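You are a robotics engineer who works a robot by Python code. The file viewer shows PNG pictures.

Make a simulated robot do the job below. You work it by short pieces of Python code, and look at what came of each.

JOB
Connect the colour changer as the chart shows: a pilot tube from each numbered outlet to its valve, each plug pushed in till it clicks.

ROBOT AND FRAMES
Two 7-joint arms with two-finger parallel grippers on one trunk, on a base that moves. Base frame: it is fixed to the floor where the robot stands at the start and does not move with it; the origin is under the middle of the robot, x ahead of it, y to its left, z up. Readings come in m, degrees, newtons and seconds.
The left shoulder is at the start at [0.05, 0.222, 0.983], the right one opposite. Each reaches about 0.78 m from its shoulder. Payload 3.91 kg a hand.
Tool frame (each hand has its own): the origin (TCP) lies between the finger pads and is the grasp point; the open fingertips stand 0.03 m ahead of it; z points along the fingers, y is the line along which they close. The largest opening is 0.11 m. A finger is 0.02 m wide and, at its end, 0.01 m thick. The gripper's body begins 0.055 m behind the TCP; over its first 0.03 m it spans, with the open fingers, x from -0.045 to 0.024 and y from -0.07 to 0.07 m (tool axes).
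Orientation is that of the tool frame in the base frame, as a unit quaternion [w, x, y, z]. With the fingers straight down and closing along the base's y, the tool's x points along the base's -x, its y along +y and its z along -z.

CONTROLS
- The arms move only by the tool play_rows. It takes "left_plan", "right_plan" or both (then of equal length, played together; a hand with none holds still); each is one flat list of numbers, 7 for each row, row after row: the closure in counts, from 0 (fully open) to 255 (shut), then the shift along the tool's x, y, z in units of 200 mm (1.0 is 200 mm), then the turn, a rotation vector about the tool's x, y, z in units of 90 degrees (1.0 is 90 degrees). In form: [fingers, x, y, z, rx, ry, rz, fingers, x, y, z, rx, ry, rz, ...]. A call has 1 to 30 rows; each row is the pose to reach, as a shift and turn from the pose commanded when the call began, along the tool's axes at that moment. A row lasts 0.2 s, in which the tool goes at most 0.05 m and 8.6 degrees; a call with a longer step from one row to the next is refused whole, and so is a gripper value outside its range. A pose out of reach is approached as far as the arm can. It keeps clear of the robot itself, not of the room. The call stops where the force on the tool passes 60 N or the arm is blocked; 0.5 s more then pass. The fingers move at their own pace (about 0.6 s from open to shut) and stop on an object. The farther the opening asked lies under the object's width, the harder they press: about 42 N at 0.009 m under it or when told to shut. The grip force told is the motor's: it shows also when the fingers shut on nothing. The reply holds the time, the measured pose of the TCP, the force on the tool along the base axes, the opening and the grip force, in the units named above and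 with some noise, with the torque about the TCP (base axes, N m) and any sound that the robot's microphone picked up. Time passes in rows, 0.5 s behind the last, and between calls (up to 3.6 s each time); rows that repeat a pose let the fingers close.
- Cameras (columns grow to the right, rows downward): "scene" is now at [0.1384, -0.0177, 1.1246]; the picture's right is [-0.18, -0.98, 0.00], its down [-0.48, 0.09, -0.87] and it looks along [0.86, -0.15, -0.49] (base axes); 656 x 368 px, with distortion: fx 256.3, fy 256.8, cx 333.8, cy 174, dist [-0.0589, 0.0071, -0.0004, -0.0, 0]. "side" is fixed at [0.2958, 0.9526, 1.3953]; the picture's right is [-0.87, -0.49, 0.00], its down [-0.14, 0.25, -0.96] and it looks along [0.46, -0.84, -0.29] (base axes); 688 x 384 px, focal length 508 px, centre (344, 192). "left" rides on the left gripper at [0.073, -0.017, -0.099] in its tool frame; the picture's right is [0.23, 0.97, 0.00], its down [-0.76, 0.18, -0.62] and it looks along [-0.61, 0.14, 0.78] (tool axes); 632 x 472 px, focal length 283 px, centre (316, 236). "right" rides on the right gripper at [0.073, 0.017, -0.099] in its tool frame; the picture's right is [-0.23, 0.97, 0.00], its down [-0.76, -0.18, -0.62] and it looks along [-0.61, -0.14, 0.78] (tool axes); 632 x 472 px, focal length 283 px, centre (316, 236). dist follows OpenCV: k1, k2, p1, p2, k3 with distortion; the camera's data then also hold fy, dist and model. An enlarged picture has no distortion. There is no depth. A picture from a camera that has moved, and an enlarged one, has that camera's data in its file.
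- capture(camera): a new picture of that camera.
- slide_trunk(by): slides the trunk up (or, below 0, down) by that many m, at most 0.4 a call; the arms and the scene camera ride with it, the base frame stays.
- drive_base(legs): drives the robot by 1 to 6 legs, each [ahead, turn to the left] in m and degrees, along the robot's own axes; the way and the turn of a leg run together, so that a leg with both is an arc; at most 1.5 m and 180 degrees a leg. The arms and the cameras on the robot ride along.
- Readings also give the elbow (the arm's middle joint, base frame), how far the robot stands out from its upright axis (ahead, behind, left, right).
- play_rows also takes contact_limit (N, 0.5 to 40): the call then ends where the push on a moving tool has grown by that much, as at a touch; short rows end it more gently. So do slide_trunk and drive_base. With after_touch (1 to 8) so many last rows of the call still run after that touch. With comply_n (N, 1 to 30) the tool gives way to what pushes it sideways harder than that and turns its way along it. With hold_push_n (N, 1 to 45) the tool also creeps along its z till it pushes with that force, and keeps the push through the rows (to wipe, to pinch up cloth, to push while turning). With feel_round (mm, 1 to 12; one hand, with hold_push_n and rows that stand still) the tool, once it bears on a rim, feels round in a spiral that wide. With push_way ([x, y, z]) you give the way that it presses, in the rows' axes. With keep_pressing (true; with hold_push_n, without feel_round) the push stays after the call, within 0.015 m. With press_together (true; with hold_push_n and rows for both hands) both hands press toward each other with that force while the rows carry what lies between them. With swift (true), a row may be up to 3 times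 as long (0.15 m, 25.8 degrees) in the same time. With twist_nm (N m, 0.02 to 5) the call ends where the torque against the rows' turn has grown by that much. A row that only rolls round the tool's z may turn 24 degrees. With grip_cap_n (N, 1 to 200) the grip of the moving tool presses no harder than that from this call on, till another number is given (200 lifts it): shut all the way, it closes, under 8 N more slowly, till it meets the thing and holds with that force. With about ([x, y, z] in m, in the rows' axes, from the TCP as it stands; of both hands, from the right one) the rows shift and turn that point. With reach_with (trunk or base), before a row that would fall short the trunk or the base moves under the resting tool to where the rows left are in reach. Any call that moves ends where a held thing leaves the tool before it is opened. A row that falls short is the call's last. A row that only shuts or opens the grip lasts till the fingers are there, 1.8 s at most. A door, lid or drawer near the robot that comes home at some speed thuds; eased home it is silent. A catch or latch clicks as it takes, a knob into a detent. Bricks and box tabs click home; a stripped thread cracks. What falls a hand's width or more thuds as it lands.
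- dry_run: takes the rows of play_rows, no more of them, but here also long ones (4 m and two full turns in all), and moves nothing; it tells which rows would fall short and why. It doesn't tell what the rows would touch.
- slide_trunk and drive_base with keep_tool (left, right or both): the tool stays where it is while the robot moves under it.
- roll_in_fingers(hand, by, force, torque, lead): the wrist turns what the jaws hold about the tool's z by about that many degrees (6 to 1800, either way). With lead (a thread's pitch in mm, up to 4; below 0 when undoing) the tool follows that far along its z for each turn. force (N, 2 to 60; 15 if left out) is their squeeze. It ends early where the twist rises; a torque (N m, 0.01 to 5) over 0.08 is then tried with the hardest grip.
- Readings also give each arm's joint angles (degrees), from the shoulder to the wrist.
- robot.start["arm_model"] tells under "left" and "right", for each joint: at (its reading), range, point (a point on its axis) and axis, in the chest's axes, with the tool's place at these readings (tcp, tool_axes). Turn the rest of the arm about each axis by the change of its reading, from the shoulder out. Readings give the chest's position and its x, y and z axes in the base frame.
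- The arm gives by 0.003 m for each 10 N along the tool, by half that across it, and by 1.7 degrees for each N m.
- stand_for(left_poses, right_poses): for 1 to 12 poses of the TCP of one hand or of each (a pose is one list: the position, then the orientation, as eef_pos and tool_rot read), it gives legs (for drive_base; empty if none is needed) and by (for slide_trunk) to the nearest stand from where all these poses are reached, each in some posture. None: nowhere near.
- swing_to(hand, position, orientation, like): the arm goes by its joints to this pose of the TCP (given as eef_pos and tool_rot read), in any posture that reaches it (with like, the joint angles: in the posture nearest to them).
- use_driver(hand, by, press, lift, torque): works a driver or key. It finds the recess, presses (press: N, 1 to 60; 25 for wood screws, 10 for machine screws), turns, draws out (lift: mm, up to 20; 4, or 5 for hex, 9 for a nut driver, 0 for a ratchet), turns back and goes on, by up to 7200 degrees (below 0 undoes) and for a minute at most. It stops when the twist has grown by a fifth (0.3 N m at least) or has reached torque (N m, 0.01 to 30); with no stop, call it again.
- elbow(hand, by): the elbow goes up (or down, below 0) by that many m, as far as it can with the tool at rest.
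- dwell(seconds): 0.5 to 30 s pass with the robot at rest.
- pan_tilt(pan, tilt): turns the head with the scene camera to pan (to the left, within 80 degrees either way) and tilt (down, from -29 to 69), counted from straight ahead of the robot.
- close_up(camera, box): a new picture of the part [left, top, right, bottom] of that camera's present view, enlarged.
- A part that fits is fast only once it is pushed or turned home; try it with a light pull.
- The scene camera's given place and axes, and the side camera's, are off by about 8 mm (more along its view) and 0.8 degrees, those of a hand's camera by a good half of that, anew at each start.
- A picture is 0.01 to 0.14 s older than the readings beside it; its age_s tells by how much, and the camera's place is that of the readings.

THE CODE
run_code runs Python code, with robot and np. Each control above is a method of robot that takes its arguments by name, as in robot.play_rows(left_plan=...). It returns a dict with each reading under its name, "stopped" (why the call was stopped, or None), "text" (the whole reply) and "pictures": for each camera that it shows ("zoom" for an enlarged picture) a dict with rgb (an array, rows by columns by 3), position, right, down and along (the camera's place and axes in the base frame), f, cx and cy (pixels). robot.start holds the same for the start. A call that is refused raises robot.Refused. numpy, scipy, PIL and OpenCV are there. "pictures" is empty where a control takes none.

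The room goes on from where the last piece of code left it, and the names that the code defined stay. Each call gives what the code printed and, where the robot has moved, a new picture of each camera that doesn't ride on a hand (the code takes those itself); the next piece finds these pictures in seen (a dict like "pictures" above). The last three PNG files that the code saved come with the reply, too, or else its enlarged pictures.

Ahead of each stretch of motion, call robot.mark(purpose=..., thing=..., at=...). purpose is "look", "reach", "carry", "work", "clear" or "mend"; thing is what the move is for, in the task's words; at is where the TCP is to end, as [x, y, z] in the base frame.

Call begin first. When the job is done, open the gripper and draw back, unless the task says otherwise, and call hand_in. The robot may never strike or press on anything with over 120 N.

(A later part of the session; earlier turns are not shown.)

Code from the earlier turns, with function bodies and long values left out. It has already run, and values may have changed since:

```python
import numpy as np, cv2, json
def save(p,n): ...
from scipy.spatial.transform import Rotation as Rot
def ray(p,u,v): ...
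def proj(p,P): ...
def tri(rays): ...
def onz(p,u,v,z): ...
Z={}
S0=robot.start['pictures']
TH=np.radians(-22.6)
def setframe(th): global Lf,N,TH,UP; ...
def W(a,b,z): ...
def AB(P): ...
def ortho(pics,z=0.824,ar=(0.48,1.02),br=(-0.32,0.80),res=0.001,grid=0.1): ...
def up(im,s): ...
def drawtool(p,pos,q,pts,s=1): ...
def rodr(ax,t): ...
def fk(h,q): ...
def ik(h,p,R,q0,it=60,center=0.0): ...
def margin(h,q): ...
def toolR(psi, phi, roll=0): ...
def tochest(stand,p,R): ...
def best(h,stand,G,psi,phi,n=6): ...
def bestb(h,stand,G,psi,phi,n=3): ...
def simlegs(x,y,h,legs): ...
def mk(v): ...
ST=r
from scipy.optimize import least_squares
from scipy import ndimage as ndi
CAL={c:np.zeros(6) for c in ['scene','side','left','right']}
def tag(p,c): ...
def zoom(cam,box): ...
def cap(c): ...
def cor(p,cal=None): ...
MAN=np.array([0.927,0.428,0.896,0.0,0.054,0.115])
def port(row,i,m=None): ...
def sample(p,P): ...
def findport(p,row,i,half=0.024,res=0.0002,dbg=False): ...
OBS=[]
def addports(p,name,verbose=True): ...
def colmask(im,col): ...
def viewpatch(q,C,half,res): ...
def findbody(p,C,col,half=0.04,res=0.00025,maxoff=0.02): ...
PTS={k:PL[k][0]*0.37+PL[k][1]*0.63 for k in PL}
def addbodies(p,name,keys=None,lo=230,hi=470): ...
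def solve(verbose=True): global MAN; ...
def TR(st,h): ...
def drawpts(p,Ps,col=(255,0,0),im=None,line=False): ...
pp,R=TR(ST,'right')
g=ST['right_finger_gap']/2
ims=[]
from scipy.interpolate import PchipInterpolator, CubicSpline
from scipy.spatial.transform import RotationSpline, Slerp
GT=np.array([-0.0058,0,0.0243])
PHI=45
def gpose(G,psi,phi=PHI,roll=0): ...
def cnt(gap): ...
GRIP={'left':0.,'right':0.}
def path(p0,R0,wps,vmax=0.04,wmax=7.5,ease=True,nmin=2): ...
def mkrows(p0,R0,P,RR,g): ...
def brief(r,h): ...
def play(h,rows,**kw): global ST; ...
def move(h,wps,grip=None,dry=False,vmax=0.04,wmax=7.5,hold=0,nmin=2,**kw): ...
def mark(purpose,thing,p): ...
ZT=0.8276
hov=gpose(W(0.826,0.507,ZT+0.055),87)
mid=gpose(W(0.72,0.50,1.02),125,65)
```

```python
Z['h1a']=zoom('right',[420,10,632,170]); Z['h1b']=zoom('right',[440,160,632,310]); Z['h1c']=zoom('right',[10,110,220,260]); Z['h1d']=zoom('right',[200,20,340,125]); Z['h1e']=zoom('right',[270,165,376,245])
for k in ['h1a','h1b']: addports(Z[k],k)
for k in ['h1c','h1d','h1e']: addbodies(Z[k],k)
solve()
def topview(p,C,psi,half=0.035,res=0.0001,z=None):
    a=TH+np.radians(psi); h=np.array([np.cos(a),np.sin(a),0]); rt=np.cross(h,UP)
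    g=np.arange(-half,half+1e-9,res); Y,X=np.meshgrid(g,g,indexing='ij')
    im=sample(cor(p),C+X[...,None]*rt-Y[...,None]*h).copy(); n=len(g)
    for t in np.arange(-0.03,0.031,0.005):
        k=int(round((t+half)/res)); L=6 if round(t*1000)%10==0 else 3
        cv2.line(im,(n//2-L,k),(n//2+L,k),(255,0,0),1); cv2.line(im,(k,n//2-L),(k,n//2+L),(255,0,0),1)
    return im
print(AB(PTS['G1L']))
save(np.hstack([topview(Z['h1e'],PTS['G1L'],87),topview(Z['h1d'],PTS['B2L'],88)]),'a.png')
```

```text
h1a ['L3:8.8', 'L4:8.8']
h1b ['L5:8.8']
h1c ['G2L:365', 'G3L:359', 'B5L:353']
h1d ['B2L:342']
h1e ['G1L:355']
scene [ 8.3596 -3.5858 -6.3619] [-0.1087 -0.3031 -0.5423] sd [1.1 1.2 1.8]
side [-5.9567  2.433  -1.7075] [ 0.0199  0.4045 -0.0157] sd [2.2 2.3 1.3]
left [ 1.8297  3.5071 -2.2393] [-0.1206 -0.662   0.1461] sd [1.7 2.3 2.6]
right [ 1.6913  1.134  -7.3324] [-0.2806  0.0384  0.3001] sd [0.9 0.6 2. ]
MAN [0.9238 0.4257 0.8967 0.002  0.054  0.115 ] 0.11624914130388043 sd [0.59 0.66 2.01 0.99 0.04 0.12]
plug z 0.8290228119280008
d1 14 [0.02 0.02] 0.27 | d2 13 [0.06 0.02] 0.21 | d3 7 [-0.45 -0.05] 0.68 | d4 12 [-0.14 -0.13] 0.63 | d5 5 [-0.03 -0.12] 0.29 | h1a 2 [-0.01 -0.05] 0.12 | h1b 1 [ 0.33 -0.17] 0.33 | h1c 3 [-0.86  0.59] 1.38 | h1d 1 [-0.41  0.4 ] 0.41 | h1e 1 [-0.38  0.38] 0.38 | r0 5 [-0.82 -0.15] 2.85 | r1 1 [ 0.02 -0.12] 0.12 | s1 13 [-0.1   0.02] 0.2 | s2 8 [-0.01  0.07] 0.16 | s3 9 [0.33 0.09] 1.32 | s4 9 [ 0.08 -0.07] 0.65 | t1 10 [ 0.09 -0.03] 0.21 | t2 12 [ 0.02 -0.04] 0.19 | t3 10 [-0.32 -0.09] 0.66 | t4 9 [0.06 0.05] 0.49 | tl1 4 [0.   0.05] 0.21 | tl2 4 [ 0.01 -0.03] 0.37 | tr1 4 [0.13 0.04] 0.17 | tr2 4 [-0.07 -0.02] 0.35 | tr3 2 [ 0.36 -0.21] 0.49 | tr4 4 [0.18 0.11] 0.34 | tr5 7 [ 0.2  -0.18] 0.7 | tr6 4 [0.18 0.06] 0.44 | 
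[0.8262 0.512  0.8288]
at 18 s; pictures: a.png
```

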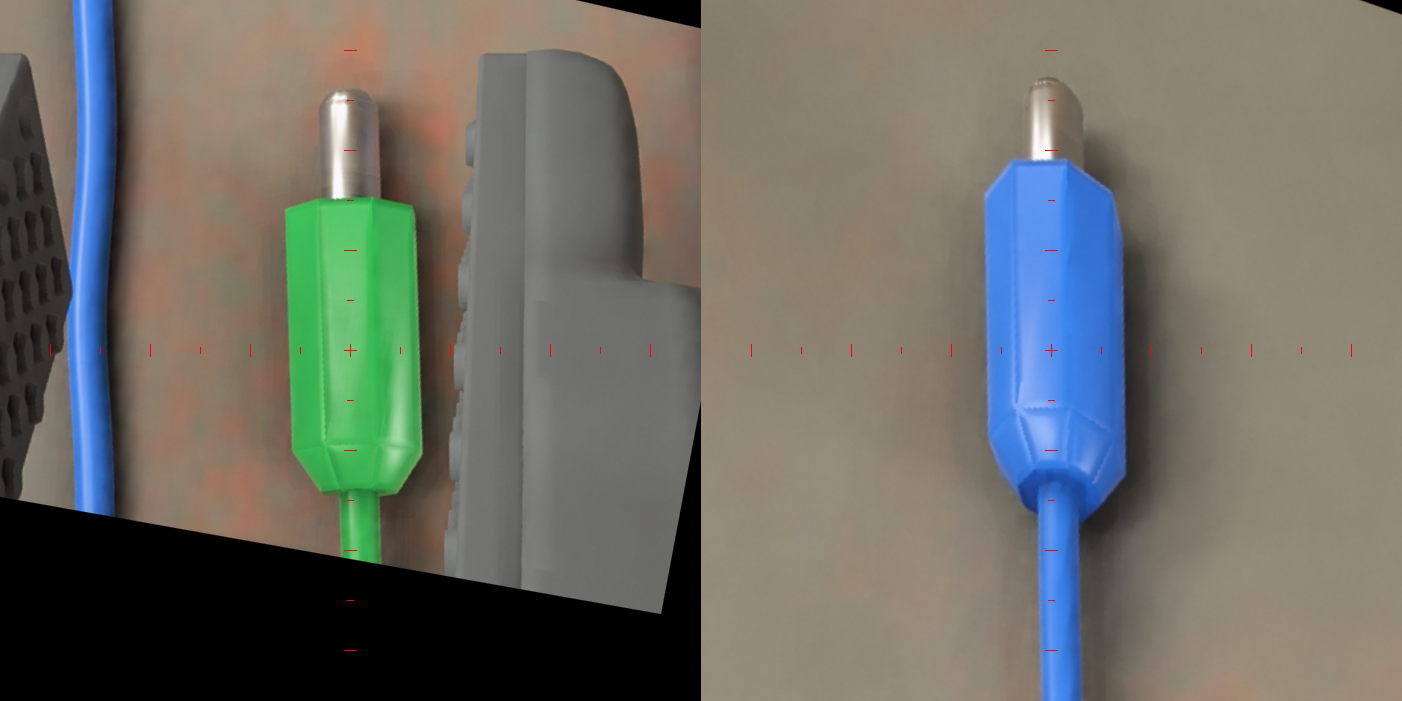

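```python
def fingerover(p,st,h,im=None):
    pp,R=TR(st,h); g=st[h+'_finger_gap']/2; im=p['rgb'].copy() if im is None else im
    for s in(-1,1):
        pts=[(0.01,s*g,-0.01),(0.01,s*g,0.03),(-0.01,s*g,0.03),(-0.01,s*g,-0.01),(0.01,s*g,-0.01),(0.01,s*g,0.03),(0.01,s*(g+0.01),0.03),(0.01,s*(g+0.01),0.01)]
        drawpts(p,[pp+R@np.array(t) for t in pts],im=im,line=True)
    return im
st0={'right_eef_pos':[0.788, 0.2298, 1.1921],'right_tool_rot':[0.0, 0.164, 0.986, 0.0],'right_finger_gap':0.1098}
Z['f3']=zoom('right',[255,160,375,250])
save(np.hstack([fingerover(Z['f1'],st0,'right'),fingerover(Z['f2'],st0,'right')]),'a.png'); save(up(fingerover(Z['f3'],ST,'right'),1.5),'b.png')
def camtool(p,st,h):
    pp,R=TR(st,h); return R.T@(p['position']-pp), R.T@np.stack([p['right'],p['down'],p['along']],1)
print(camtool(Z['f3'],ST,'right'),camtool(Z['f1'],st0,'right'),camtool(S0['right'],robot.start,'right'),sep='\n')
print([ (cap('right')['position'],cap('right')['along']) for i in range(3)])
```

```text
(array([ 0.0749,  0.0164, -0.0987]), array([[-0.2284, -0.7618, -0.6062],
       [ 0.9735, -0.1802, -0.1404],
       [-0.0022, -0.6222,  0.7829]]))
(array([ 0.0739,  0.0164, -0.0987]), array([[-0.2261, -0.7623, -0.6063],
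       [ 0.9742, -0.176 , -0.1418],
       [ 0.0014, -0.6228,  0.7824]]))
(array([ 0.0722,  0.0169, -0.098 ]), array([[-0.227 , -0.7632, -0.6049],
       [ 0.9738, -0.1775, -0.1416],
       [ 0.0007, -0.6213,  0.7835]]))
[(array([0.9602, 0.1163, 1.0261]), array([-0.0783,  0.1751, -0.9815])), (array([0.9602, 0.1163, 1.0261]), array([-0.0783,  0.1751, -0.9815])), (array([0.9602, 0.1163, 1.0261]), array([-0.0783,  0.1751, -0.9815]))]
at 18 s; pictures: a.png, b.png
```

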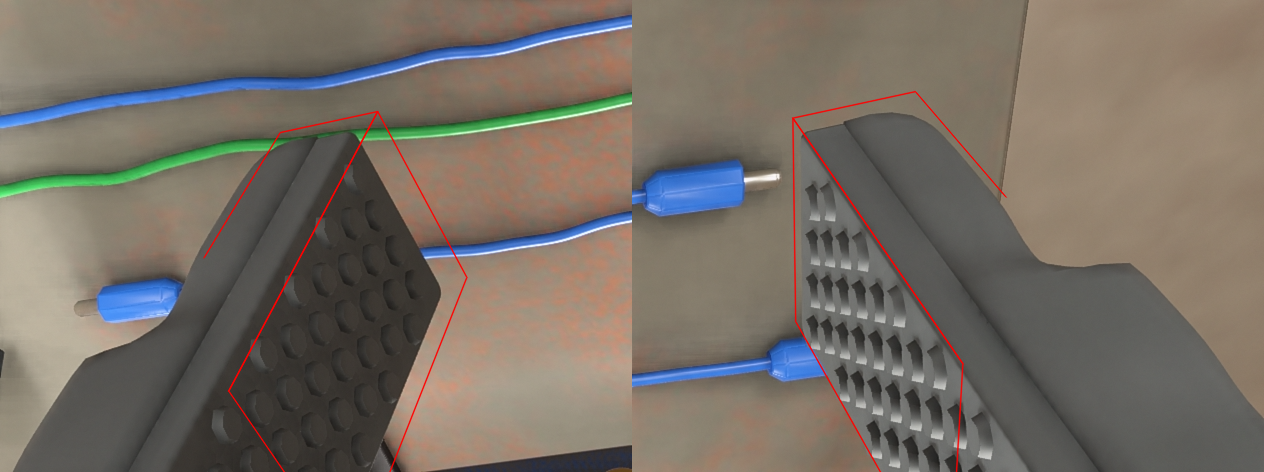

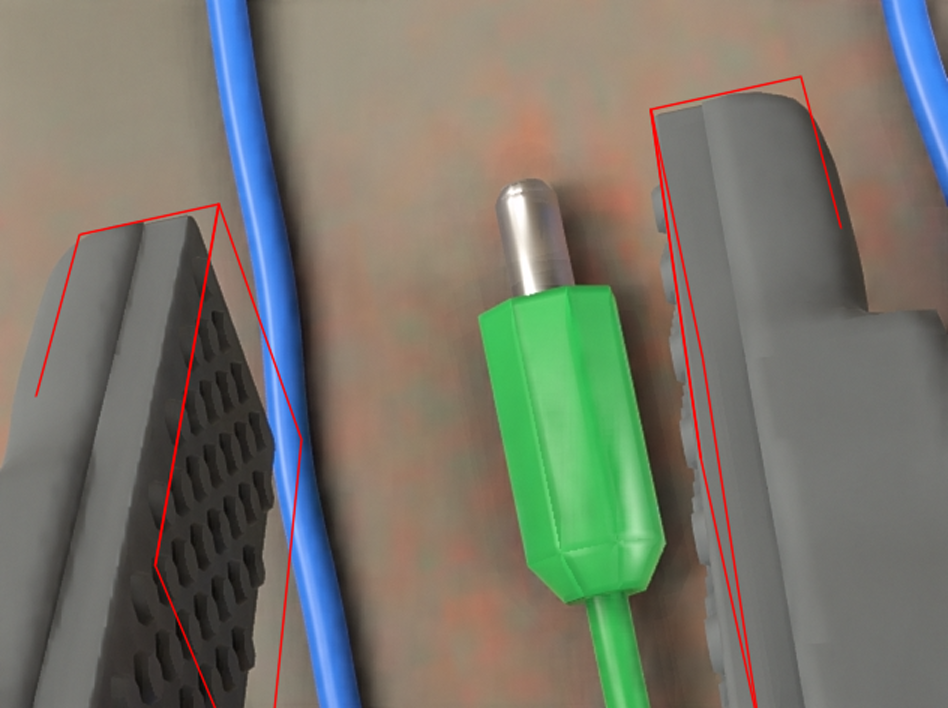

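```python
OBS=[o for o in OBS if not(o[3]=='r0' and o[1] in('G3L','G3R','G4R','G5R'))]
Z['h1f']=zoom('right',[0,350,106,440]); 
solve()
bak=({c:v.copy() for c,v in CAL.items()},MAN.copy(),{k:v.copy() for k,v in PTS.items()},list(OBS))
MR=np.array([[-0.227,-0.7625,-0.6058],[0.9738,-0.178,-0.1413],[0.0,-0.622,0.783]]); U_,_,V_=np.linalg.svd(MR); MR=U_@V_
MT=np.array([0.0733,0.0168,-0.0986])
def fromtool(p,st):
    pp,R=TR(st,'right'); q=dict(p); q['position']=pp+R@MT; q['right'],q['down'],q['along']=(R@MR).T; return q
cache={}; O2=[]
for o in OBS:
    if o[0]['cam']=='right':
        st=ST if o[3].startswith('h1') else st0 if o[3].startswith('tr') else robot.start
        if id(o[0]) not in cache: cache[id(o[0])]=fromtool(o[0],st)
        O2.append((cache[id(o[0])],)+o[1:])
    else: O2.append(o)
OBS=O2; print('--- camera from tool reading'); solve()
CAL,MAN,PTS,OBS=bak
# model FK against readings
for st in (robot.start,ST):
    for h in('left','right'):
        p_,R_,_,_=fk(h,st[h+'_joint angles']); C=np.array(st['chest axes']).T
        for CC in (C,C.T): print(h,(np.array(st['chest position'])+CC@p_-st[h+'_eef_pos'])*1e3,end=' ')
        print()
```

```text
scene [ 8.8181 -4.5177 -7.9515] [-0.0741 -0.3082 -0.5575] sd [1.2 1.4 2.1]
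side [-4.6885  1.3676 -2.8793] [ 0.0562  0.3719 -0.0013] sd [2.2 2.5 1.5]
left [ 1.6415  3.665  -4.174 ] [-0.1554 -0.6517  0.1063] sd [1.7 2.3 2.9]
right [ 0.7166  1.1364 -9.4583] [-0.3821  0.1068  0.2823] sd [1.  0.7 2.3]
MAN [0.9234 0.4254 0.8987 0.0026 0.0541 0.115 ] 0.14735459161596143 sd [0.65 0.78 2.24 1.01 0.04 0.13]
plug z 0.8307255470560192
d1 14 [0.01 0.01] 0.25 | d2 13 [0.06 0.02] 0.2 | d3 7 [-0.38 -0.  ] 0.59 | d4 12 [-0.14 -0.11] 0.5 | d5 5 [-0.05 -0.09] 0.26 | h1a 2 [ 0.01 -0.02] 0.09 | h1b 1 [ 0.22 -0.22] 0.22 | h1c 3 [-0.6   0.57] 0.67 | h1d 1 [-0.37  0.3 ] 0.37 | h1e 1 [-0.31  0.29] 0.31 | r0 1 [-0.22 -0.09] 0.22 | r1 1 [ 0.03 -0.09] 0.09 | s1 13 [-0.09  0.02] 0.18 | s2 8 [0.01 0.06] 0.13 | s3 9 [0.43 0.16] 1.35 | s4 9 [ 0.21 -0.07] 0.73 | t1 10 [ 0.05 -0.04] 0.22 | t2 12 [ 0.01 -0.04] 0.2 | t3 10 [-0.28 -0.01] 0.46 | t4 9 [-0.03  0.06] 0.58 | tl1 4 [0.   0.04] 0.2 | tl2 4 [ 0.02 -0.01] 0.3 | tr1 4 [0.11 0.  ] 0.15 | tr2 4 [-0.15 -0.04] 0.48 | tr3 2 [ 0.18 -0.17] 0.3 | tr4 4 [0.16 0.19] 0.4 | tr5 7 [ 0.11 -0.16] 0.66 | tr6 4 [0.14 0.05] 0.44 | 
--- camera from tool reading
scene [ 9.1137 -2.5787 -7.0212] [-0.0694 -0.3461 -0.5804] sd [1.2 1.3 2. ]
side [-3.6098  2.9179 -2.6394] [ 0.0334  0.3221 -0.0228] sd [2.2 2.4 1.4]
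left [ 1.178   2.5276 -3.2982] [-0.1026 -0.5678  0.0979] sd [1.7 2.2 2.8]
right [ 0.2404  0.6926 -8.2241] [-0.2764  0.0945  0.1606] sd [1.  0.7 2.3]
MAN [0.9231 0.4257 0.8966 0.0032 0.0541 0.115 ] 0.18109687451153883 sd [0.64 0.77 2.19 1.   0.04 0.13]
plug z 0.8286790794144989
d1 14 [0.01 0.01] 0.24 | d2 13 [0.06 0.01] 0.19 | d3 7 [-0.34 -0.01] 0.56 | d4 12 [-0.15 -0.09] 0.51 | d5 5 [-0.06 -0.08] 0.25 | h1a 2 [0.05 0.04] 0.11 | h1b 1 [ 0.11 -0.06] 0.11 | h1c 3 [-0.55  0.06] 0.68 | h1d 1 [-0.18  0.23] 0.23 | h1e 1 [-0.37  0.26] 0.37 | r0 1 [ 0.1  -0.23] 0.23 | r1 1 [ 0.34 -0.24] 0.34 | s1 13 [-0.08  0.01] 0.18 | s2 8 [-0.    0.05] 0.14 | s3 9 [0.46 0.13] 1.33 | s4 9 [ 0.25 -0.07] 0.7 | t1 10 [ 0.04 -0.04] 0.21 | t2 12 [-0.02 -0.02] 0.18 | t3 10 [-0.21 -0.01] 0.43 | t4 9 [0.02 0.06] 0.57 | tl1 4 [0.01 0.03] 0.21 | tl2 4 [ 0.   -0.01] 0.28 | tr1 4 [0.06 0.07] 0.17 | tr2 4 [-0.08 -0.07] 0.37 | tr3 2 [ 0.28 -0.07] 0.41 | tr4 4 [-0.06  0.09] 0.32 | tr5 7 [ 0.1  -0.12] 0.59 | tr6 4 [ 0.05 -0.04] 0.4 | 
left [-1.2222  1.1054 -0.1282] left [-1.2222  1.1054 -0.1282] 
right [ 0.6297  1.4018 -1.6534] right [ 0.6297  1.4018 -1.6534] 
left [0.7494 1.2958 1.4983] left [-111.0328  191.8986    1.5155] 
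right [-0.0853 -0.3771  1.2924] right [ 78.4336 373.5274   1.2802]
at 18 s; pictures: 065_zoom.png
```

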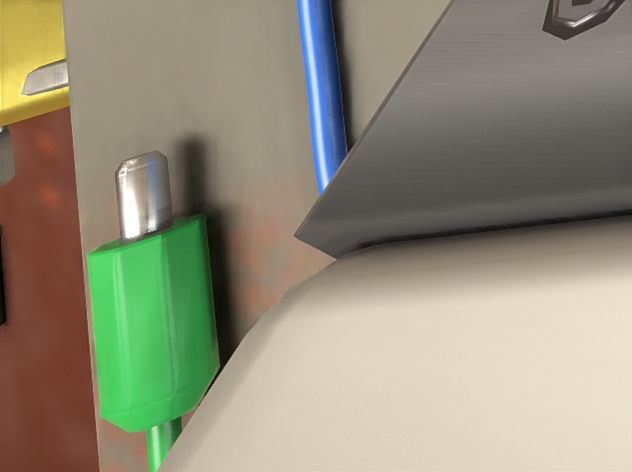

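```python
FO=[(Z['f1'],0.1098,(1,-1),(354,129)),(Z['f1'],0.1098,(-1,-1),(444,292)),(Z['f2'],0.1098,(1,1),(170,131)),(Z['f2'],0.1098,(-1,1),(171,330)),
    (Z['f3'],0.0299,(1,-1),(193/1.5,213/1.5)),(Z['f3'],0.0299,(-1,-1),(277/1.5,455/1.5)),(Z['f3'],0.0299,(1,1),(656/1.5,113/1.5))]
def toolcam(p,cal,MT=MT,MR=MR):
    q=dict(p); q['position']=MT; q['right'],q['down'],q['along']=MR.T; return cor(q,cal)
def fres(d,dg,w,zt):
    out=[]
    for p,gap,(sx,sy),uv in FO:
        q=toolcam(p,{'right':d}); P=np.array([sx*w,sy*(gap/2+dg),zt]); out.append((proj(q,P)[0]-uv)/q['f']*0.14)
    return np.concatenate(out)
rot0=np.radians([-0.3,0.08,0.22])
s=least_squares(lambda x:np.r_[fres(x[:6],x[6],x[7],0.03)/0.0002,(x[3:6]-rot0)/np.radians(0.15),(x[7]-0.01)/0.001],np.r_[0,0,-0.007,rot0,0.0005,0.01],x_scale=0.001)
print(s.x[:3]*1e3,np.degrees(s.x[3:6]),s.x[6:]*1e3); print(fres(s.x[:6],s.x[6],s.x[7],0.03)*1e3)
print('sd',np.sqrt(np.diag(np.linalg.inv(s.jac.T@s.jac)))*1e3)
```

```text
[ 1.7319 -0.7027 -5.7777] [-0.2944  0.0853  0.2382] [0.8328 9.857 ]
[-0.0035  0.0897  0.0434  0.1852 -0.0325 -0.039   0.056   0.2308 -0.038  -0.0202 -0.0351 -0.4422  0.0141 -0.0083]
sd [0.4171 0.4176 0.6553 2.5873 2.4473 1.5732 0.1848 0.1039]
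at 18 s; pictures: none, as the robot has not moved
```

```python
CAL['right']=s.x[:6].copy(); DF={'right':s.x[:6].copy()}
MOUNT={'right':(MT,MR)}
def local(p,st=None):
    h=p['cam']; st=st or ST; pp,R=TR(st,h); mt,mr=MOUNT[h]; q=dict(p); q['position']=pp+R@mt; q['right'],q['down'],q['along']=(R@mr).T; return q
def hcap(h): return local(cap(h))
def hzoom(h,P,size=106):
    base=dict(S0[h]); u,v=proj(cor(local(base)),P)[0]; w=size; hh=size*472/632
    u=np.clip(u,w/2,632-w/2); v=np.clip(v,hh/2,472-hh/2)
    return local(zoom(h,[u-w/2,v-hh/2,u+w/2,v+hh/2]))
def hdir(psi): a=TH+np.radians(psi); return np.array([np.cos(a),np.sin(a),0])
def plugmodel(S,d,upv=UP):
    e1=np.cross(d,upv); e1/=np.linalg.norm(e1); e2=np.cross(e1,d); an=np.radians(22.5+45*np.arange(8)); ring=np.cos(an)[:,None]*e1+np.sin(an)[:,None]*e2
    an2=np.radians(22.5*np.arange(16)); r2=np.cos(an2)[:,None]*e1+np.sin(an2)[:,None]*e2
    body=np.vstack([S+ring*0.007,S-0.025*d+ring*0.007,S-0.029*d+ring*0.0042])
    pin=np.vstack([S+r2*0.003,S+0.0102*d+r2*0.003,S+0.012*d+r2*0.0017])
    return body,pin
def drawplug(p,S,d,im=None,col=(255,0,0)):
    im=p['rgb'].copy() if im is None else im
    for P in plugmodel(S,d):
        uv=proj(cor(p),P)-0.5; hull=cv2.convexHull((uv*16).astype(np.int32)); cv2.polylines(im,[hull],True,col,1,cv2.LINE_AA,4)
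    return im
def polysd(poly,pts):
    a=poly; b=np.roll(poly,-1,0); e=b-a; L=np.linalg.norm(e,axis=1); ok=L>1e-6; a,e,L=a[ok],e[ok],L[ok]
    n=np.stack([e[:,1],-e[:,0]],1)/L[:,None]
    if ((poly.mean(0)-a)*n).sum(1).mean()>0: n=-n
    return ((pts[:,None,:]-a[None])*n[None]).sum(2).max(1)
def hull(uv): return uv[cv2.convexHull(uv.astype(np.float32),returnPoints=False)[:,0]]
def fitplug(p,S,psi,col,freez=False):
    q=cor(p); sc=q['f']/((S-q['position'])@q['along'])*0.001  # px per mm
    m=cv2.morphologyEx(colmask(p['rgb'],col).astype(np.uint8),cv2.MORPH_CLOSE,np.ones((5,5),np.uint8)); m=ndi.binary_fill_holes(m).astype(np.uint8)
    k=int(7.5*sc)|1; o=cv2.morphologyEx(m,cv2.MORPH_OPEN,cv2.getStructuringElement(cv2.MORPH_ELLIPSE,(k,k)))
    n,lab,stt,cen=cv2.connectedComponentsWithStats(o); c0=proj(q,S-0.0143*hdir(psi))[0]
    j=1+np.argmin(np.linalg.norm(cen[1:]-c0,axis=1)); o=(lab==j).astype(np.uint8)
    ys,xs=np.nonzero(o); Pw=np.array([onz(q,x+.5,y+.5,S[2]) for x,y in zip(xs[::150],ys[::150])]); C=onz(q,*(cen[j]+0.5),S[2])
    ev=np.linalg.eigh(np.cov((Pw-C)[:,:2].T))[1][:,1]; ev=np.r_[ev,0]; ev*=np.sign(ev@hdir(psi)); psi0=np.degrees(np.arctan2(ev@Lf,ev@N)); S0_=C+0.0143*ev
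    near=cv2.dilate(o,cv2.getStructuringElement(cv2.MORPH_ELLIPSE,(int(3*sc)|1,)*2))
    cs,_=cv2.findContours(m,cv2.RETR_LIST,cv2.CHAIN_APPROX_NONE); pts=np.vstack([c[:,0] for c in cs]); pts=pts[near[pts[:,1],pts[:,0]]>0][::2]+0.5
    def f(x):
        S_=S0_+np.r_[x[0],x[1],x[3] if freez else 0]; return (polysd(hull(proj(q,plugmodel(S_,hdir(psi0+x[2]*100))[0])),pts)+0.5)/sc
    r=least_squares(f,np.zeros(4),loss='cauchy',f_scale=0.15,x_scale=0.001,diff_step=None)
    S_=S0_+np.r_[r.x[0],r.x[1],r.x[3] if freez else 0]
    return S_,psi0+r.x[2]*100,np.median(np.abs(f(r.x)))
ZT=0.8285
Sg=W(0.8265,0.526,ZT)
p=hzoom('right',Sg-0.008*hdir(88)); S_,psi_,e=fitplug(p,Sg,88,'G'); print(AB(S_),psi_,e)
S2,psi2,e=fitplug(p,Sg,88,'G',True); print(AB(S2),psi2,e)
save(drawplug(p,S_,hdir(psi_)),'a.png')
# local height from the ports seen in this pose
def portfit(pics,h='right',verbose=True):
    ob=[]
    for p in pics:
        for row in 'LU':
            for i in range(1,11):
                f=findport(p,row,i)
                if f and 0.0072<f[1]<0.0095: ob.append((cor(p),row,i,f[0]))
    if len(ob)<2: return None,ob
    def f(x): return np.concatenate([(proj(q,port(r_,i)+x)[0]-uv)/q['f']*((port(r_,i)-q['position'])@q['along'])*1e3 for q,r_,i,uv in ob]+[x*1e3*0.03])
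    r=least_squares(f,np.zeros(3),x_scale=0.001)
    if verbose: print('ports',[o[1]+str(o[2]) for o in ob],'offset mm',AB(r.x)*1e3,'res',np.abs(f(r.x)[:-3]).max().round(2))
    return r.x,ob
portfit([local(Z['h1a']),local(Z['h1b'])]); print(MAN)
```

```text
[0.8276 0.5275 0.8285] 89.21456308423343 0.2635320188658456
[0.827  0.5283 0.8199] 88.93257687537701 0.07418818745462866
ports ['L3', 'L4', 'L5'] offset mm [ 0.8012  1.4575 -4.4548] res 0.09
[0.9234 0.4254 0.8987 0.0026 0.0541 0.115 ]
at 18 s; pictures: a.png
```

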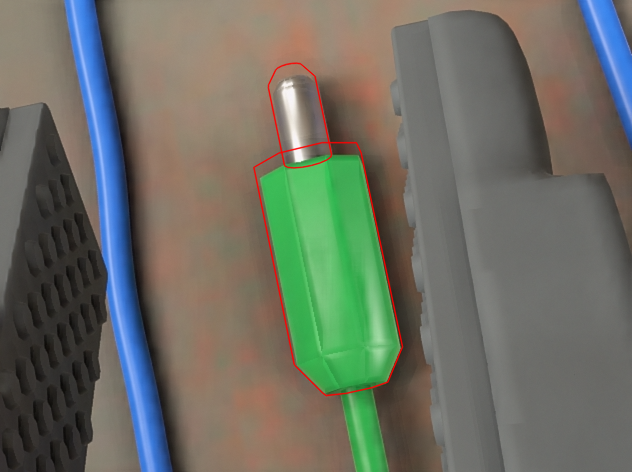

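```python
MAN[:3]+=np.array([0.8,1.46,-4.45])*1e-3
def plugmodel(S,d,upv=UP):
    e1=np.cross(d,upv); e1/=np.linalg.norm(e1); e2=np.cross(e1,d); an=np.radians(22.5+45*np.arange(8)); ring=np.cos(an)[:,None]*e1+np.sin(an)[:,None]*e2
    an2=np.radians(22.5*np.arange(16)); r2=np.cos(an2)[:,None]*e1+np.sin(an2)[:,None]*e2
    body=np.vstack([S+ring*0.0069,S-0.024*d+ring*0.0069,S-0.028*d+ring*0.0042])
    pin=np.vstack([S+r2*0.003,S+0.0102*d+r2*0.003,S+0.012*d+r2*0.0019])
    return body,pin
ZT=0.8262; Sg[2]=ZT
S_,psi_,e=fitplug(p,Sg,88,'G'); print(AB(S_),psi_,e)
S2,psi2,e=fitplug(p,Sg,88,'G',True); print(AB(S2),psi2,e)
im=drawplug(p,S_,hdir(psi_))
GT=np.array([-0.0057,0,0.0257]); BACK=0.0175
G=S_-BACK*hdir(psi_)
move('right',[gpose(G+0.008*UP,psi_)],grip=cnt(0.021),vmax=0.025)
r=move('right',[gpose(G-0.002*UP,psi_)],vmax=0.002,contact_limit=2.5)
pp,R=TR(ST,'right'); p2=hzoom('right',pp+R@GT+0.005*hdir(psi_))
Gs=proj(cor(cap('scene')),pp+R@GT)[0]; zs=zoom('scene',[Gs[0]-55,Gs[1]-31,Gs[0]+55,Gs[1]+31])
save(np.hstack([im,p2['rgb']]),'a.png'); save(up(zs['rgb'],2),'b.png')
```

```text
[0.8275 0.5266 0.8262] 88.93427481161793 0.05642553203593158
[0.8274 0.5269 0.825 ] 88.91889902695543 0.03406582156823905
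t19 G [0.8252 0.509  0.8344] psi 88.3 pitch -0.1 F [ 0.1 -0.1 -0.1] gap 0.0206 gf 0.0 q [71.3, 29.6, -85.9, 53.4, -54.8, 59.2, -78.5] stop: None
   > right joints allow a turn about the tool's z of: [280.0, -90.0]
t21 G [0.8281 0.5079 0.825 ] psi 88.9 pitch -0.2 F [-0.4 -0.3  0. ] gap 0.0206 gf 0.0 q [70.5, 28.3, -85.5, 50.7, -54.5, 60.1, -80.5] stop: stopped in row 7 (right hand): the force on the tool changed by as much as was asked; the commanded pose now lies on the row's line, as far along as the tool got
   > right joints allow a turn about the tool's z of: [280.0, -90.0]
   > stopped in row 7 (right hand): the force on the tool changed by as much as was asked; the commanded pose now lies on the row's line, as far along as the tool got
at 21 s; pictures: scene, side, a.png, b.png
```

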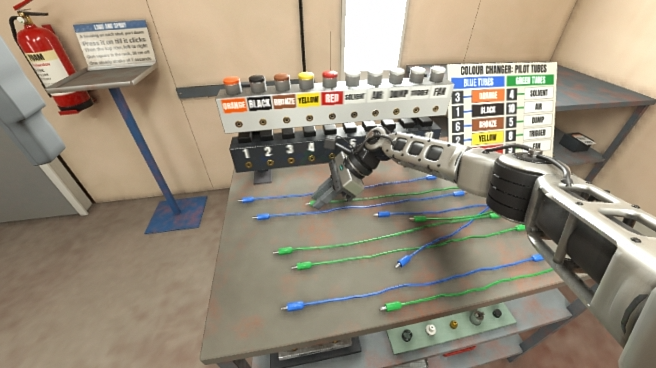

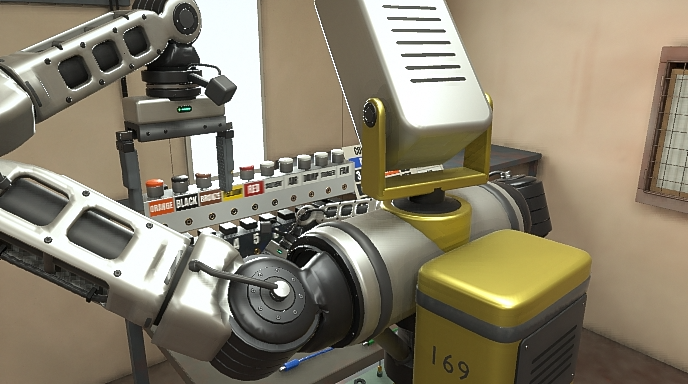

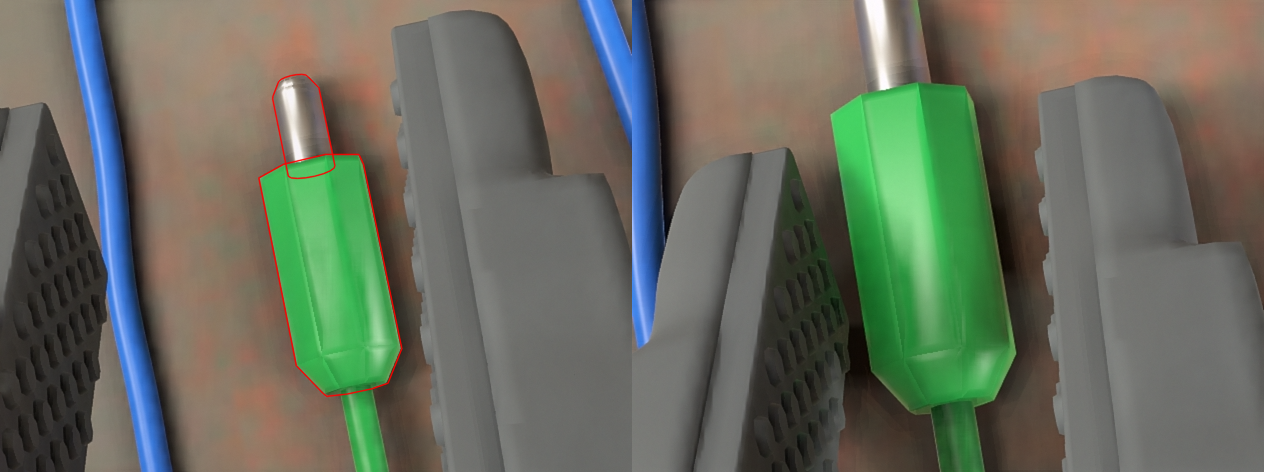

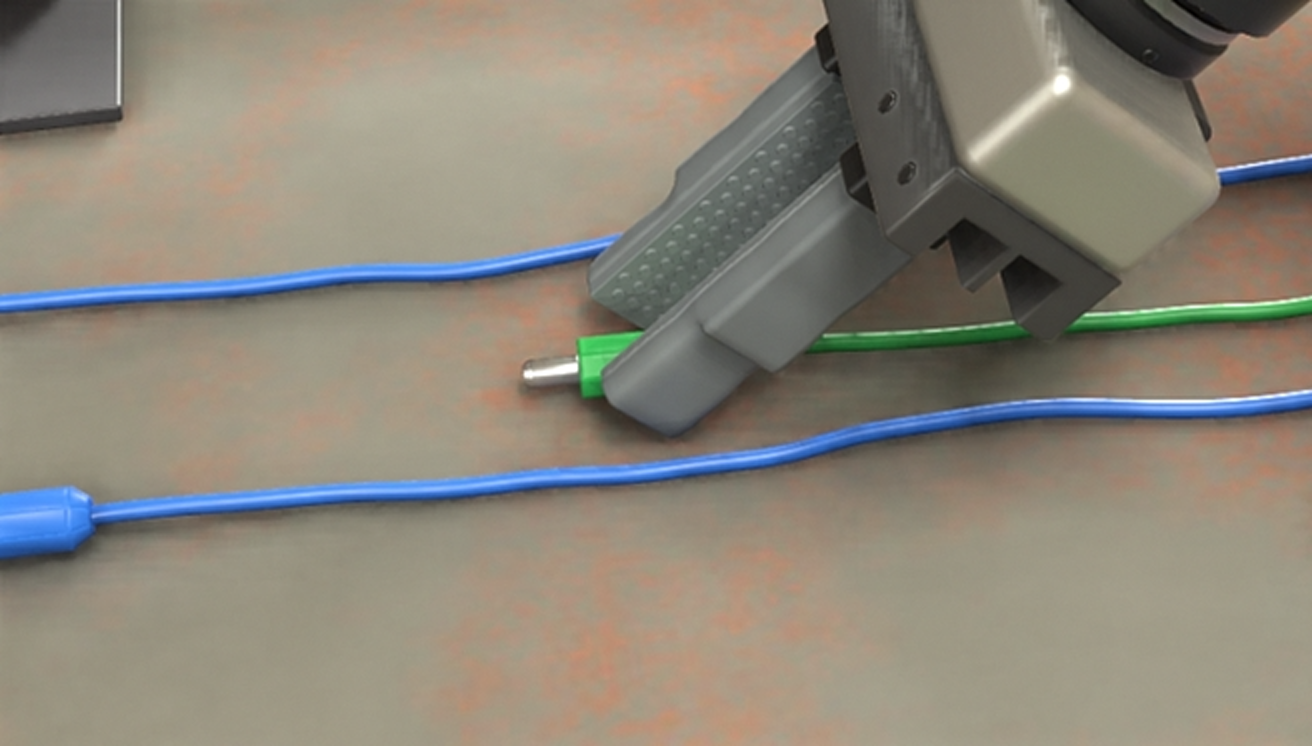

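```python
S2,psi2,e=fitplug(p2,S_,psi_,'G',True); print('before',AB(S2),psi2,e)
play('right',[255,0,0,0,0,0,0]*2)
pp,R=TR(ST,'right'); p3=hzoom('right',pp+R@GT+0.012*hdir(psi_))
S3,psi3,e=fitplug(p3,S_,psi_,'G',True); print(AB(S3),psi3,e, R.T@(S3-pp))
zs=zoom('scene',[Gs[0]-55,Gs[1]-31,Gs[0]+55,Gs[1]+31])
save(np.hstack([drawplug(p3,S2,hdir(psi2)),p3['rgb']]),'a.png'); save(up(zs['rgb'],2),'b.png')
```

```text
before [0.8263 0.5261 0.8237] 88.86057292211862 0.05689024420302128
t22 G [0.8289 0.5088 0.8257] psi 88.9 pitch -0.2 F [ 0.1  0.4 -0.3] gap 0.0111 gf 42.5 q [70.5, 28.2, -85.5, 50.7, -54.5, 60.0, -80.4] stop: None
   > right joints allow a turn about the tool's z of: [280.0, -90.0]
[0.8288 0.528  0.8217] 87.65785164260332 0.2520402494897114 [ 0.0051 -0.0004  0.0421]
at 22 s; pictures: scene, side, a.png, b.png
```

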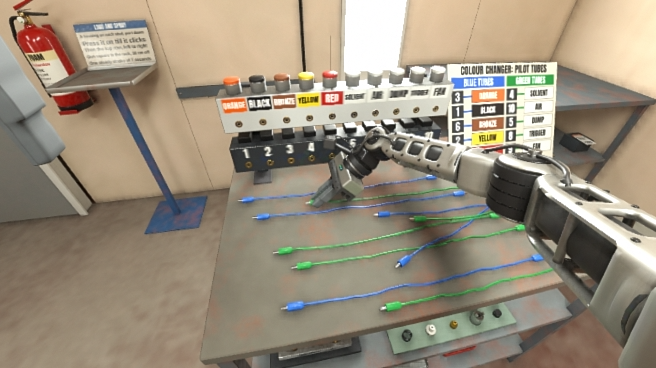

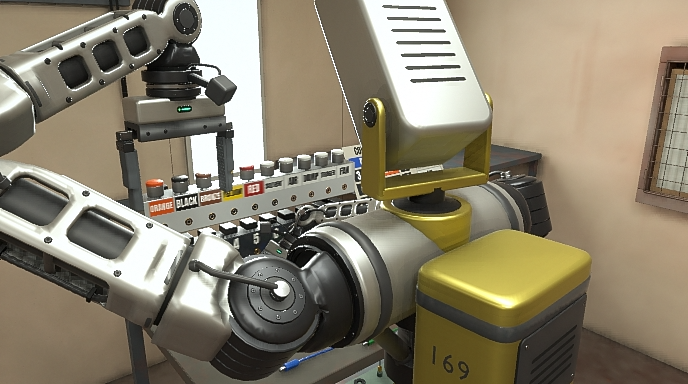

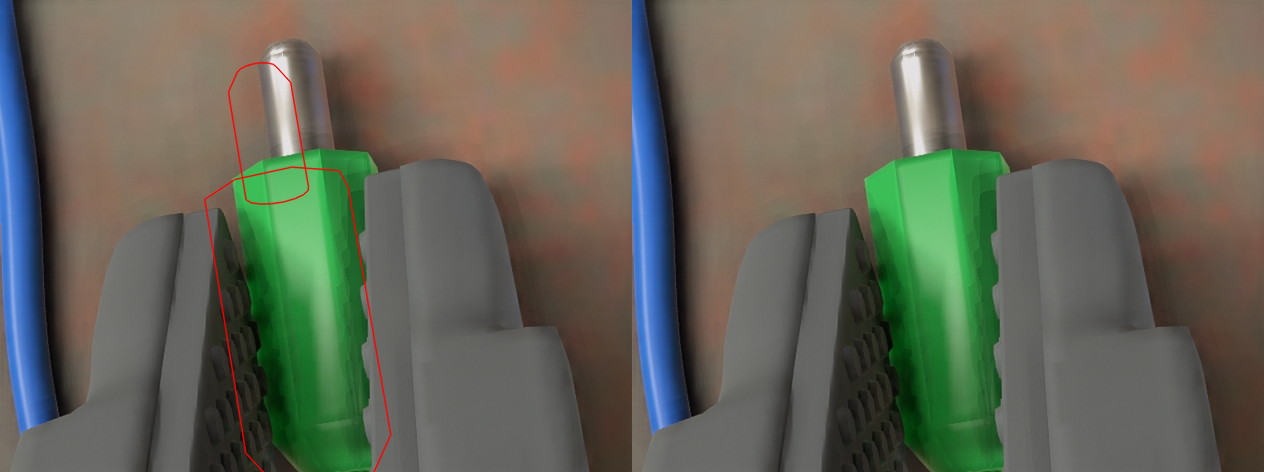

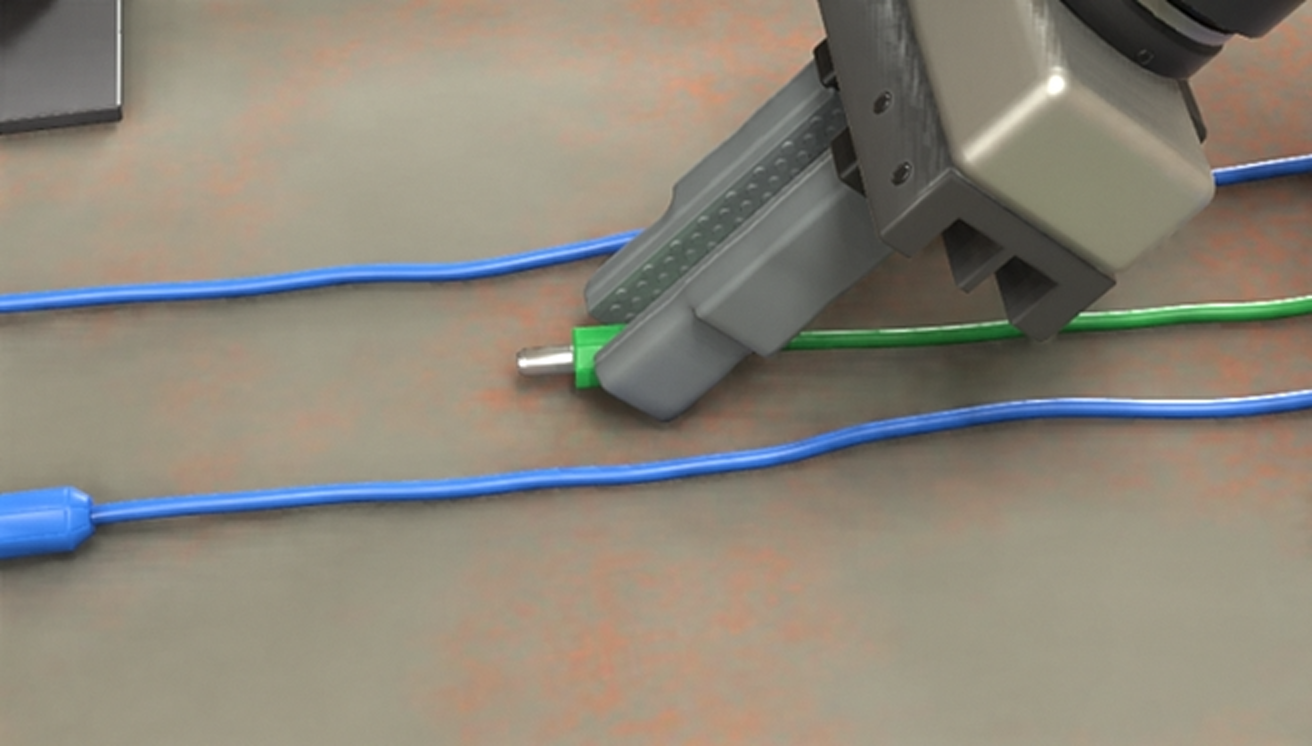

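```python
AX=np.array([np.sin(np.radians(PHI)),0,np.cos(np.radians(PHI))]); UPT=np.array([np.cos(np.radians(PHI)),0,-np.sin(np.radians(PHI))])
PSI0=np.degrees(MAN[3]); NN=hdir(PSI0)
def Gnow(h='right',st=None): pp,R=TR(st or ST,h); return pp+R@GT
G0=Gnow(); tgtp=port('L',5)
pre=gpose(tgtp-NN*(0.018+0.012+0.014),PSI0)
mark('carry','green pilot tube plug to outlet 5',gpose(tgtp-NN*0.018,PSI0)[0])
wps=[gpose(G0+0.03*UP,85),gpose(W(0.835,0.465,0.89),30),pre]
move('right',wps,dry=True)
move('right',wps,hold=1)
Z['i1']=hcap('right')
pics=[hzoom('right',port('L',i),125) for i in(3,4,5,6,7)]
off,ob=portfit(pics)
pp,R=TR(ST,'right'); p3=hzoom('right',pp+R@GT+0.028*NN)
Gs=proj(cor(cap('scene')),Gnow())[0]; zs=zoom('scene',[Gs[0]-80,Gs[1]-35,Gs[0]+80,Gs[1]+55])
save(np.hstack([Z['i1']['rgb'],drawplug(p3,pp+R@(GT+0.018*AX),R@AX)]),'a.png'); save(up(zs['rgb'],2),'b.png')
```

```text
14 rows: every row is in reach
t25 G [0.8799 0.4531 0.8952] psi 0.4 pitch 0.2 F [ 0.2 -0.1 -0.2] gap 0.0111 gf 41.9 q [85.5, 34.5, -101.5, 88.7, -138.9, 57.5, 77.5] stop: None
   > right joints allow a turn about the tool's z of: [130.0, -280.0]
ports ['L3', 'L4', 'L5', 'L6', 'L7'] offset mm [-0.3768 -1.2757  1.1838] res 0.08
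at 25 s; pictures: scene, side, a.png, b.png
```

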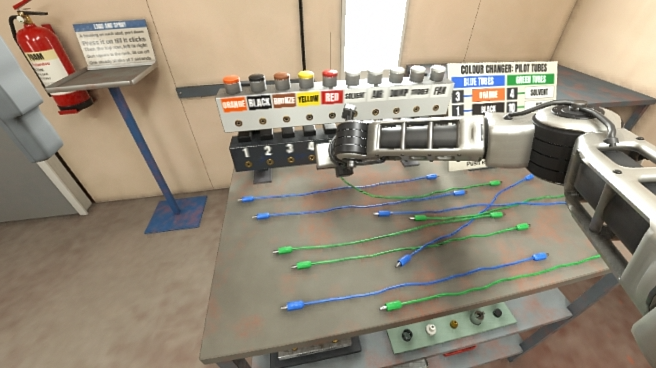

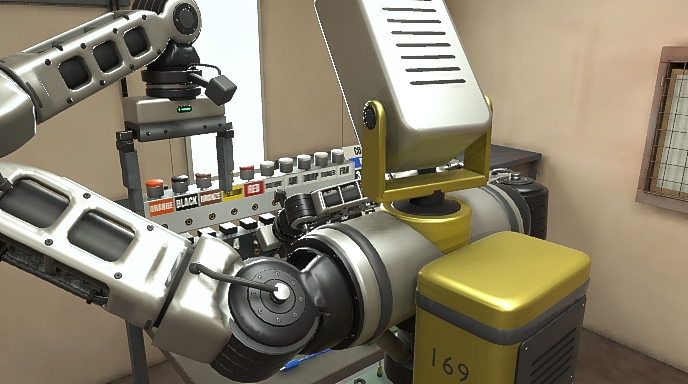

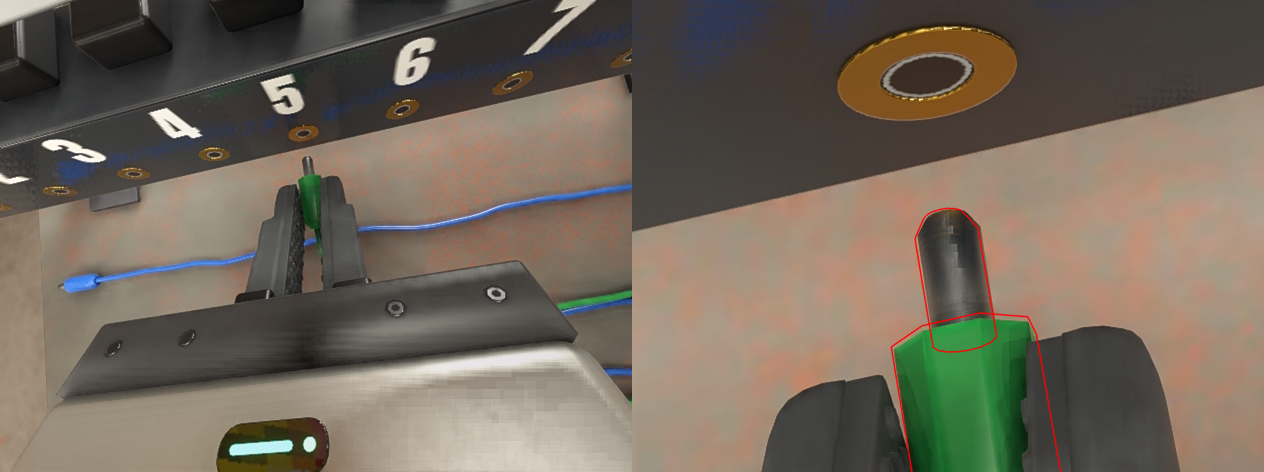

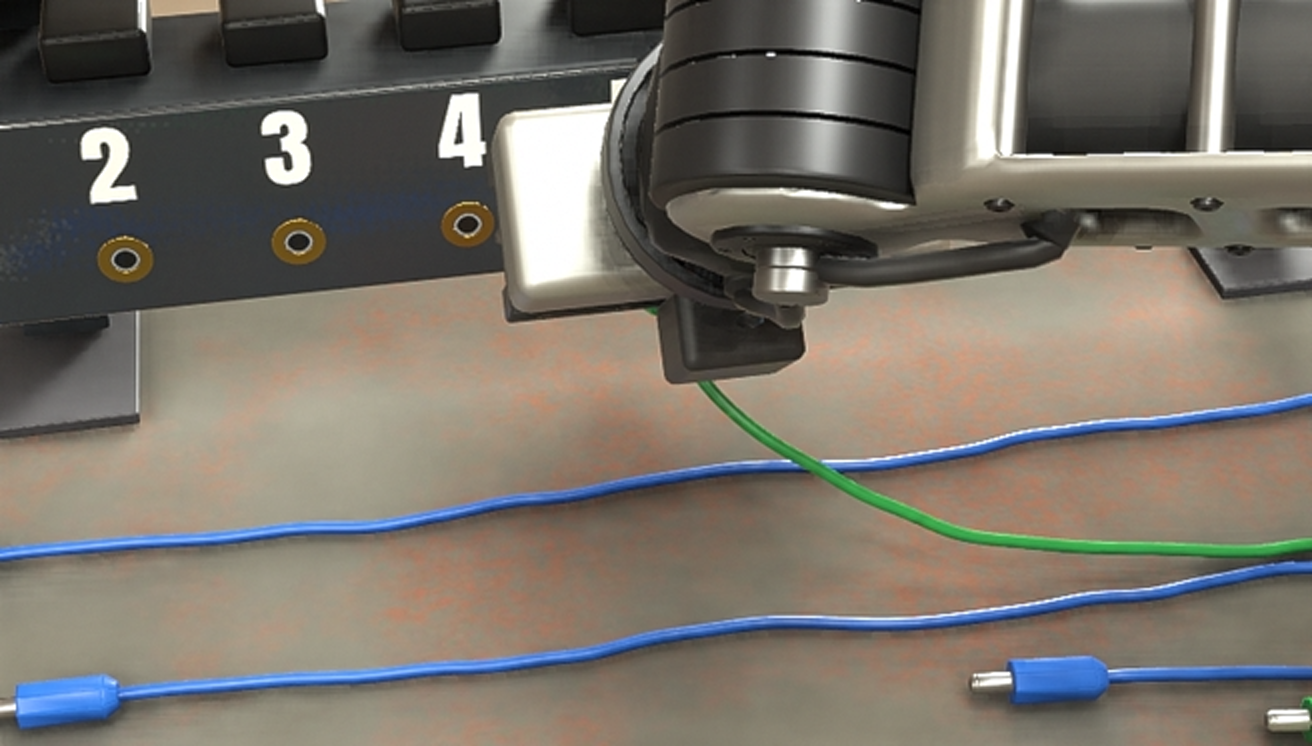

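```python
P5=port('L',5)+off
mark('work','push green plug into outlet 5',gpose(P5-NN*0.018,PSI0)[0])
r=move('right',[gpose(P5-NN*(0.018+0.012+0.005),PSI0),gpose(P5-NN*0.018,PSI0)],vmax=0.004,contact_limit=6)
print('rel mm',AB(Gnow()+NN*0.018-P5)*1e3)
pp,R=TR(ST,'right'); p3=hzoom('right',pp+R@GT+0.022*NN)
save(np.hstack([p3['rgb'],drawplug(p3,pp+R@(GT+0.018*AX),R@AX)]),'a.png')
```

```text
t28 G [0.9007 0.4534 0.8935] psi 0.1 pitch -0.2 F [-0.1 -0.9 -0.1] gap 0.0111 gf 41.9 q [85.3, 31.6, -100.8, 82.0, -136.3, 55.7, 73.6] stop: stopped in row 9 (right hand): the force on the tool changed by as much as was asked; the commanded pose now lies on the row's line, as far along as the tool got
   > right joints allow a turn about the tool's z of: [130.0, -270.0]
   > stopped in row 9 (right hand): the force on the tool changed by as much as was asked; the commanded pose now lies on the row's line, as far along as the tool got
rel mm [-5.0864  0.845  -1.9572]
at 28 s; pictures: scene, side, a.png
```

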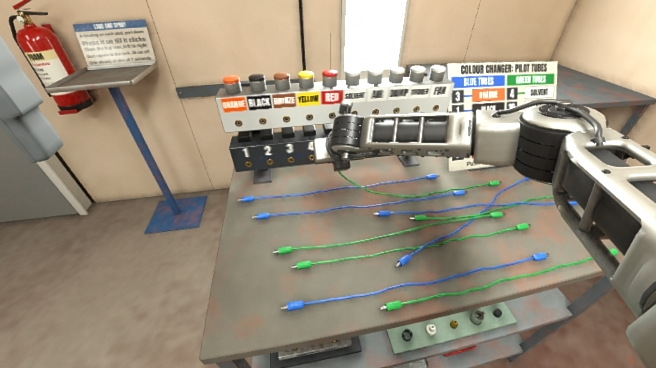

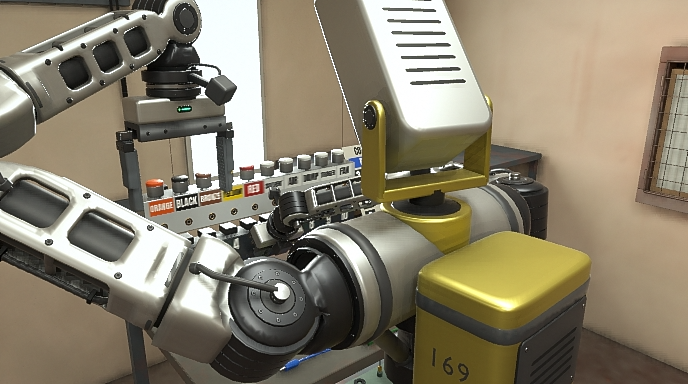

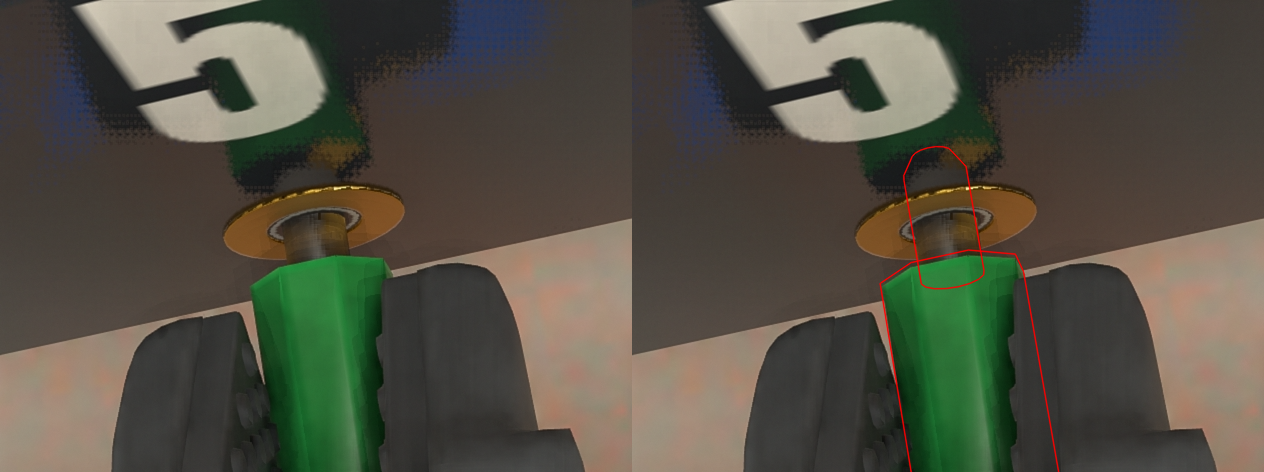

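```python
r=play('right',[255,0,0,0,0,0,0]*5,hold_push_n=20,push_way=[float(x) for x in AX])
print('rel mm',AB(Gnow()+NN*0.018-P5)*1e3); print(r.keys())
pp,R=TR(ST,'right'); p3=hzoom('right',pp+R@GT+0.022*NN)
save(np.hstack([p3['rgb'],drawplug(p3,pp+R@(GT+0.018*AX),R@AX)]),'a.png')
```

```text
t29 G [0.9063 0.4529 0.8948] psi 0.2 pitch -1.2 F [-18.9  -1.4   2.4] gap 0.0111 gf 41.9 q [85.3, 30.4, -100.5, 79.0, -133.9, 55.0, 71.0] stop: None
   > right joints allow a turn about the tool's z of: [130.0, -270.0]
   > heard: snap
rel mm [ 0.4917  0.3217 -0.5998]
dict_keys(['stopped', 'text', 't', 'left_eef_pos', 'left_tool_rot', 'left_wrist_force', 'left_mean force', 'left_ft_torque', 'left_finger_gap', 'left_grasp_force', 'left_joint angles', 'left_elbow', 'right_eef_pos', 'right_tool_rot', 'right_wrist_force', 'right_mean force', 'right_ft_torque', 'right_finger_gap', 'right_grasp_force', 'right_joint angles', 'right_elbow', "right joints allow a turn about the tool's z of", 'trunk travel left (down, up)', 'robot x, y, heading', 'stands out', 'chest position', 'chest axes', 'head pan, tilt', 'heard', 'pictures'])
at 29 s; pictures: scene, side, a.png
```

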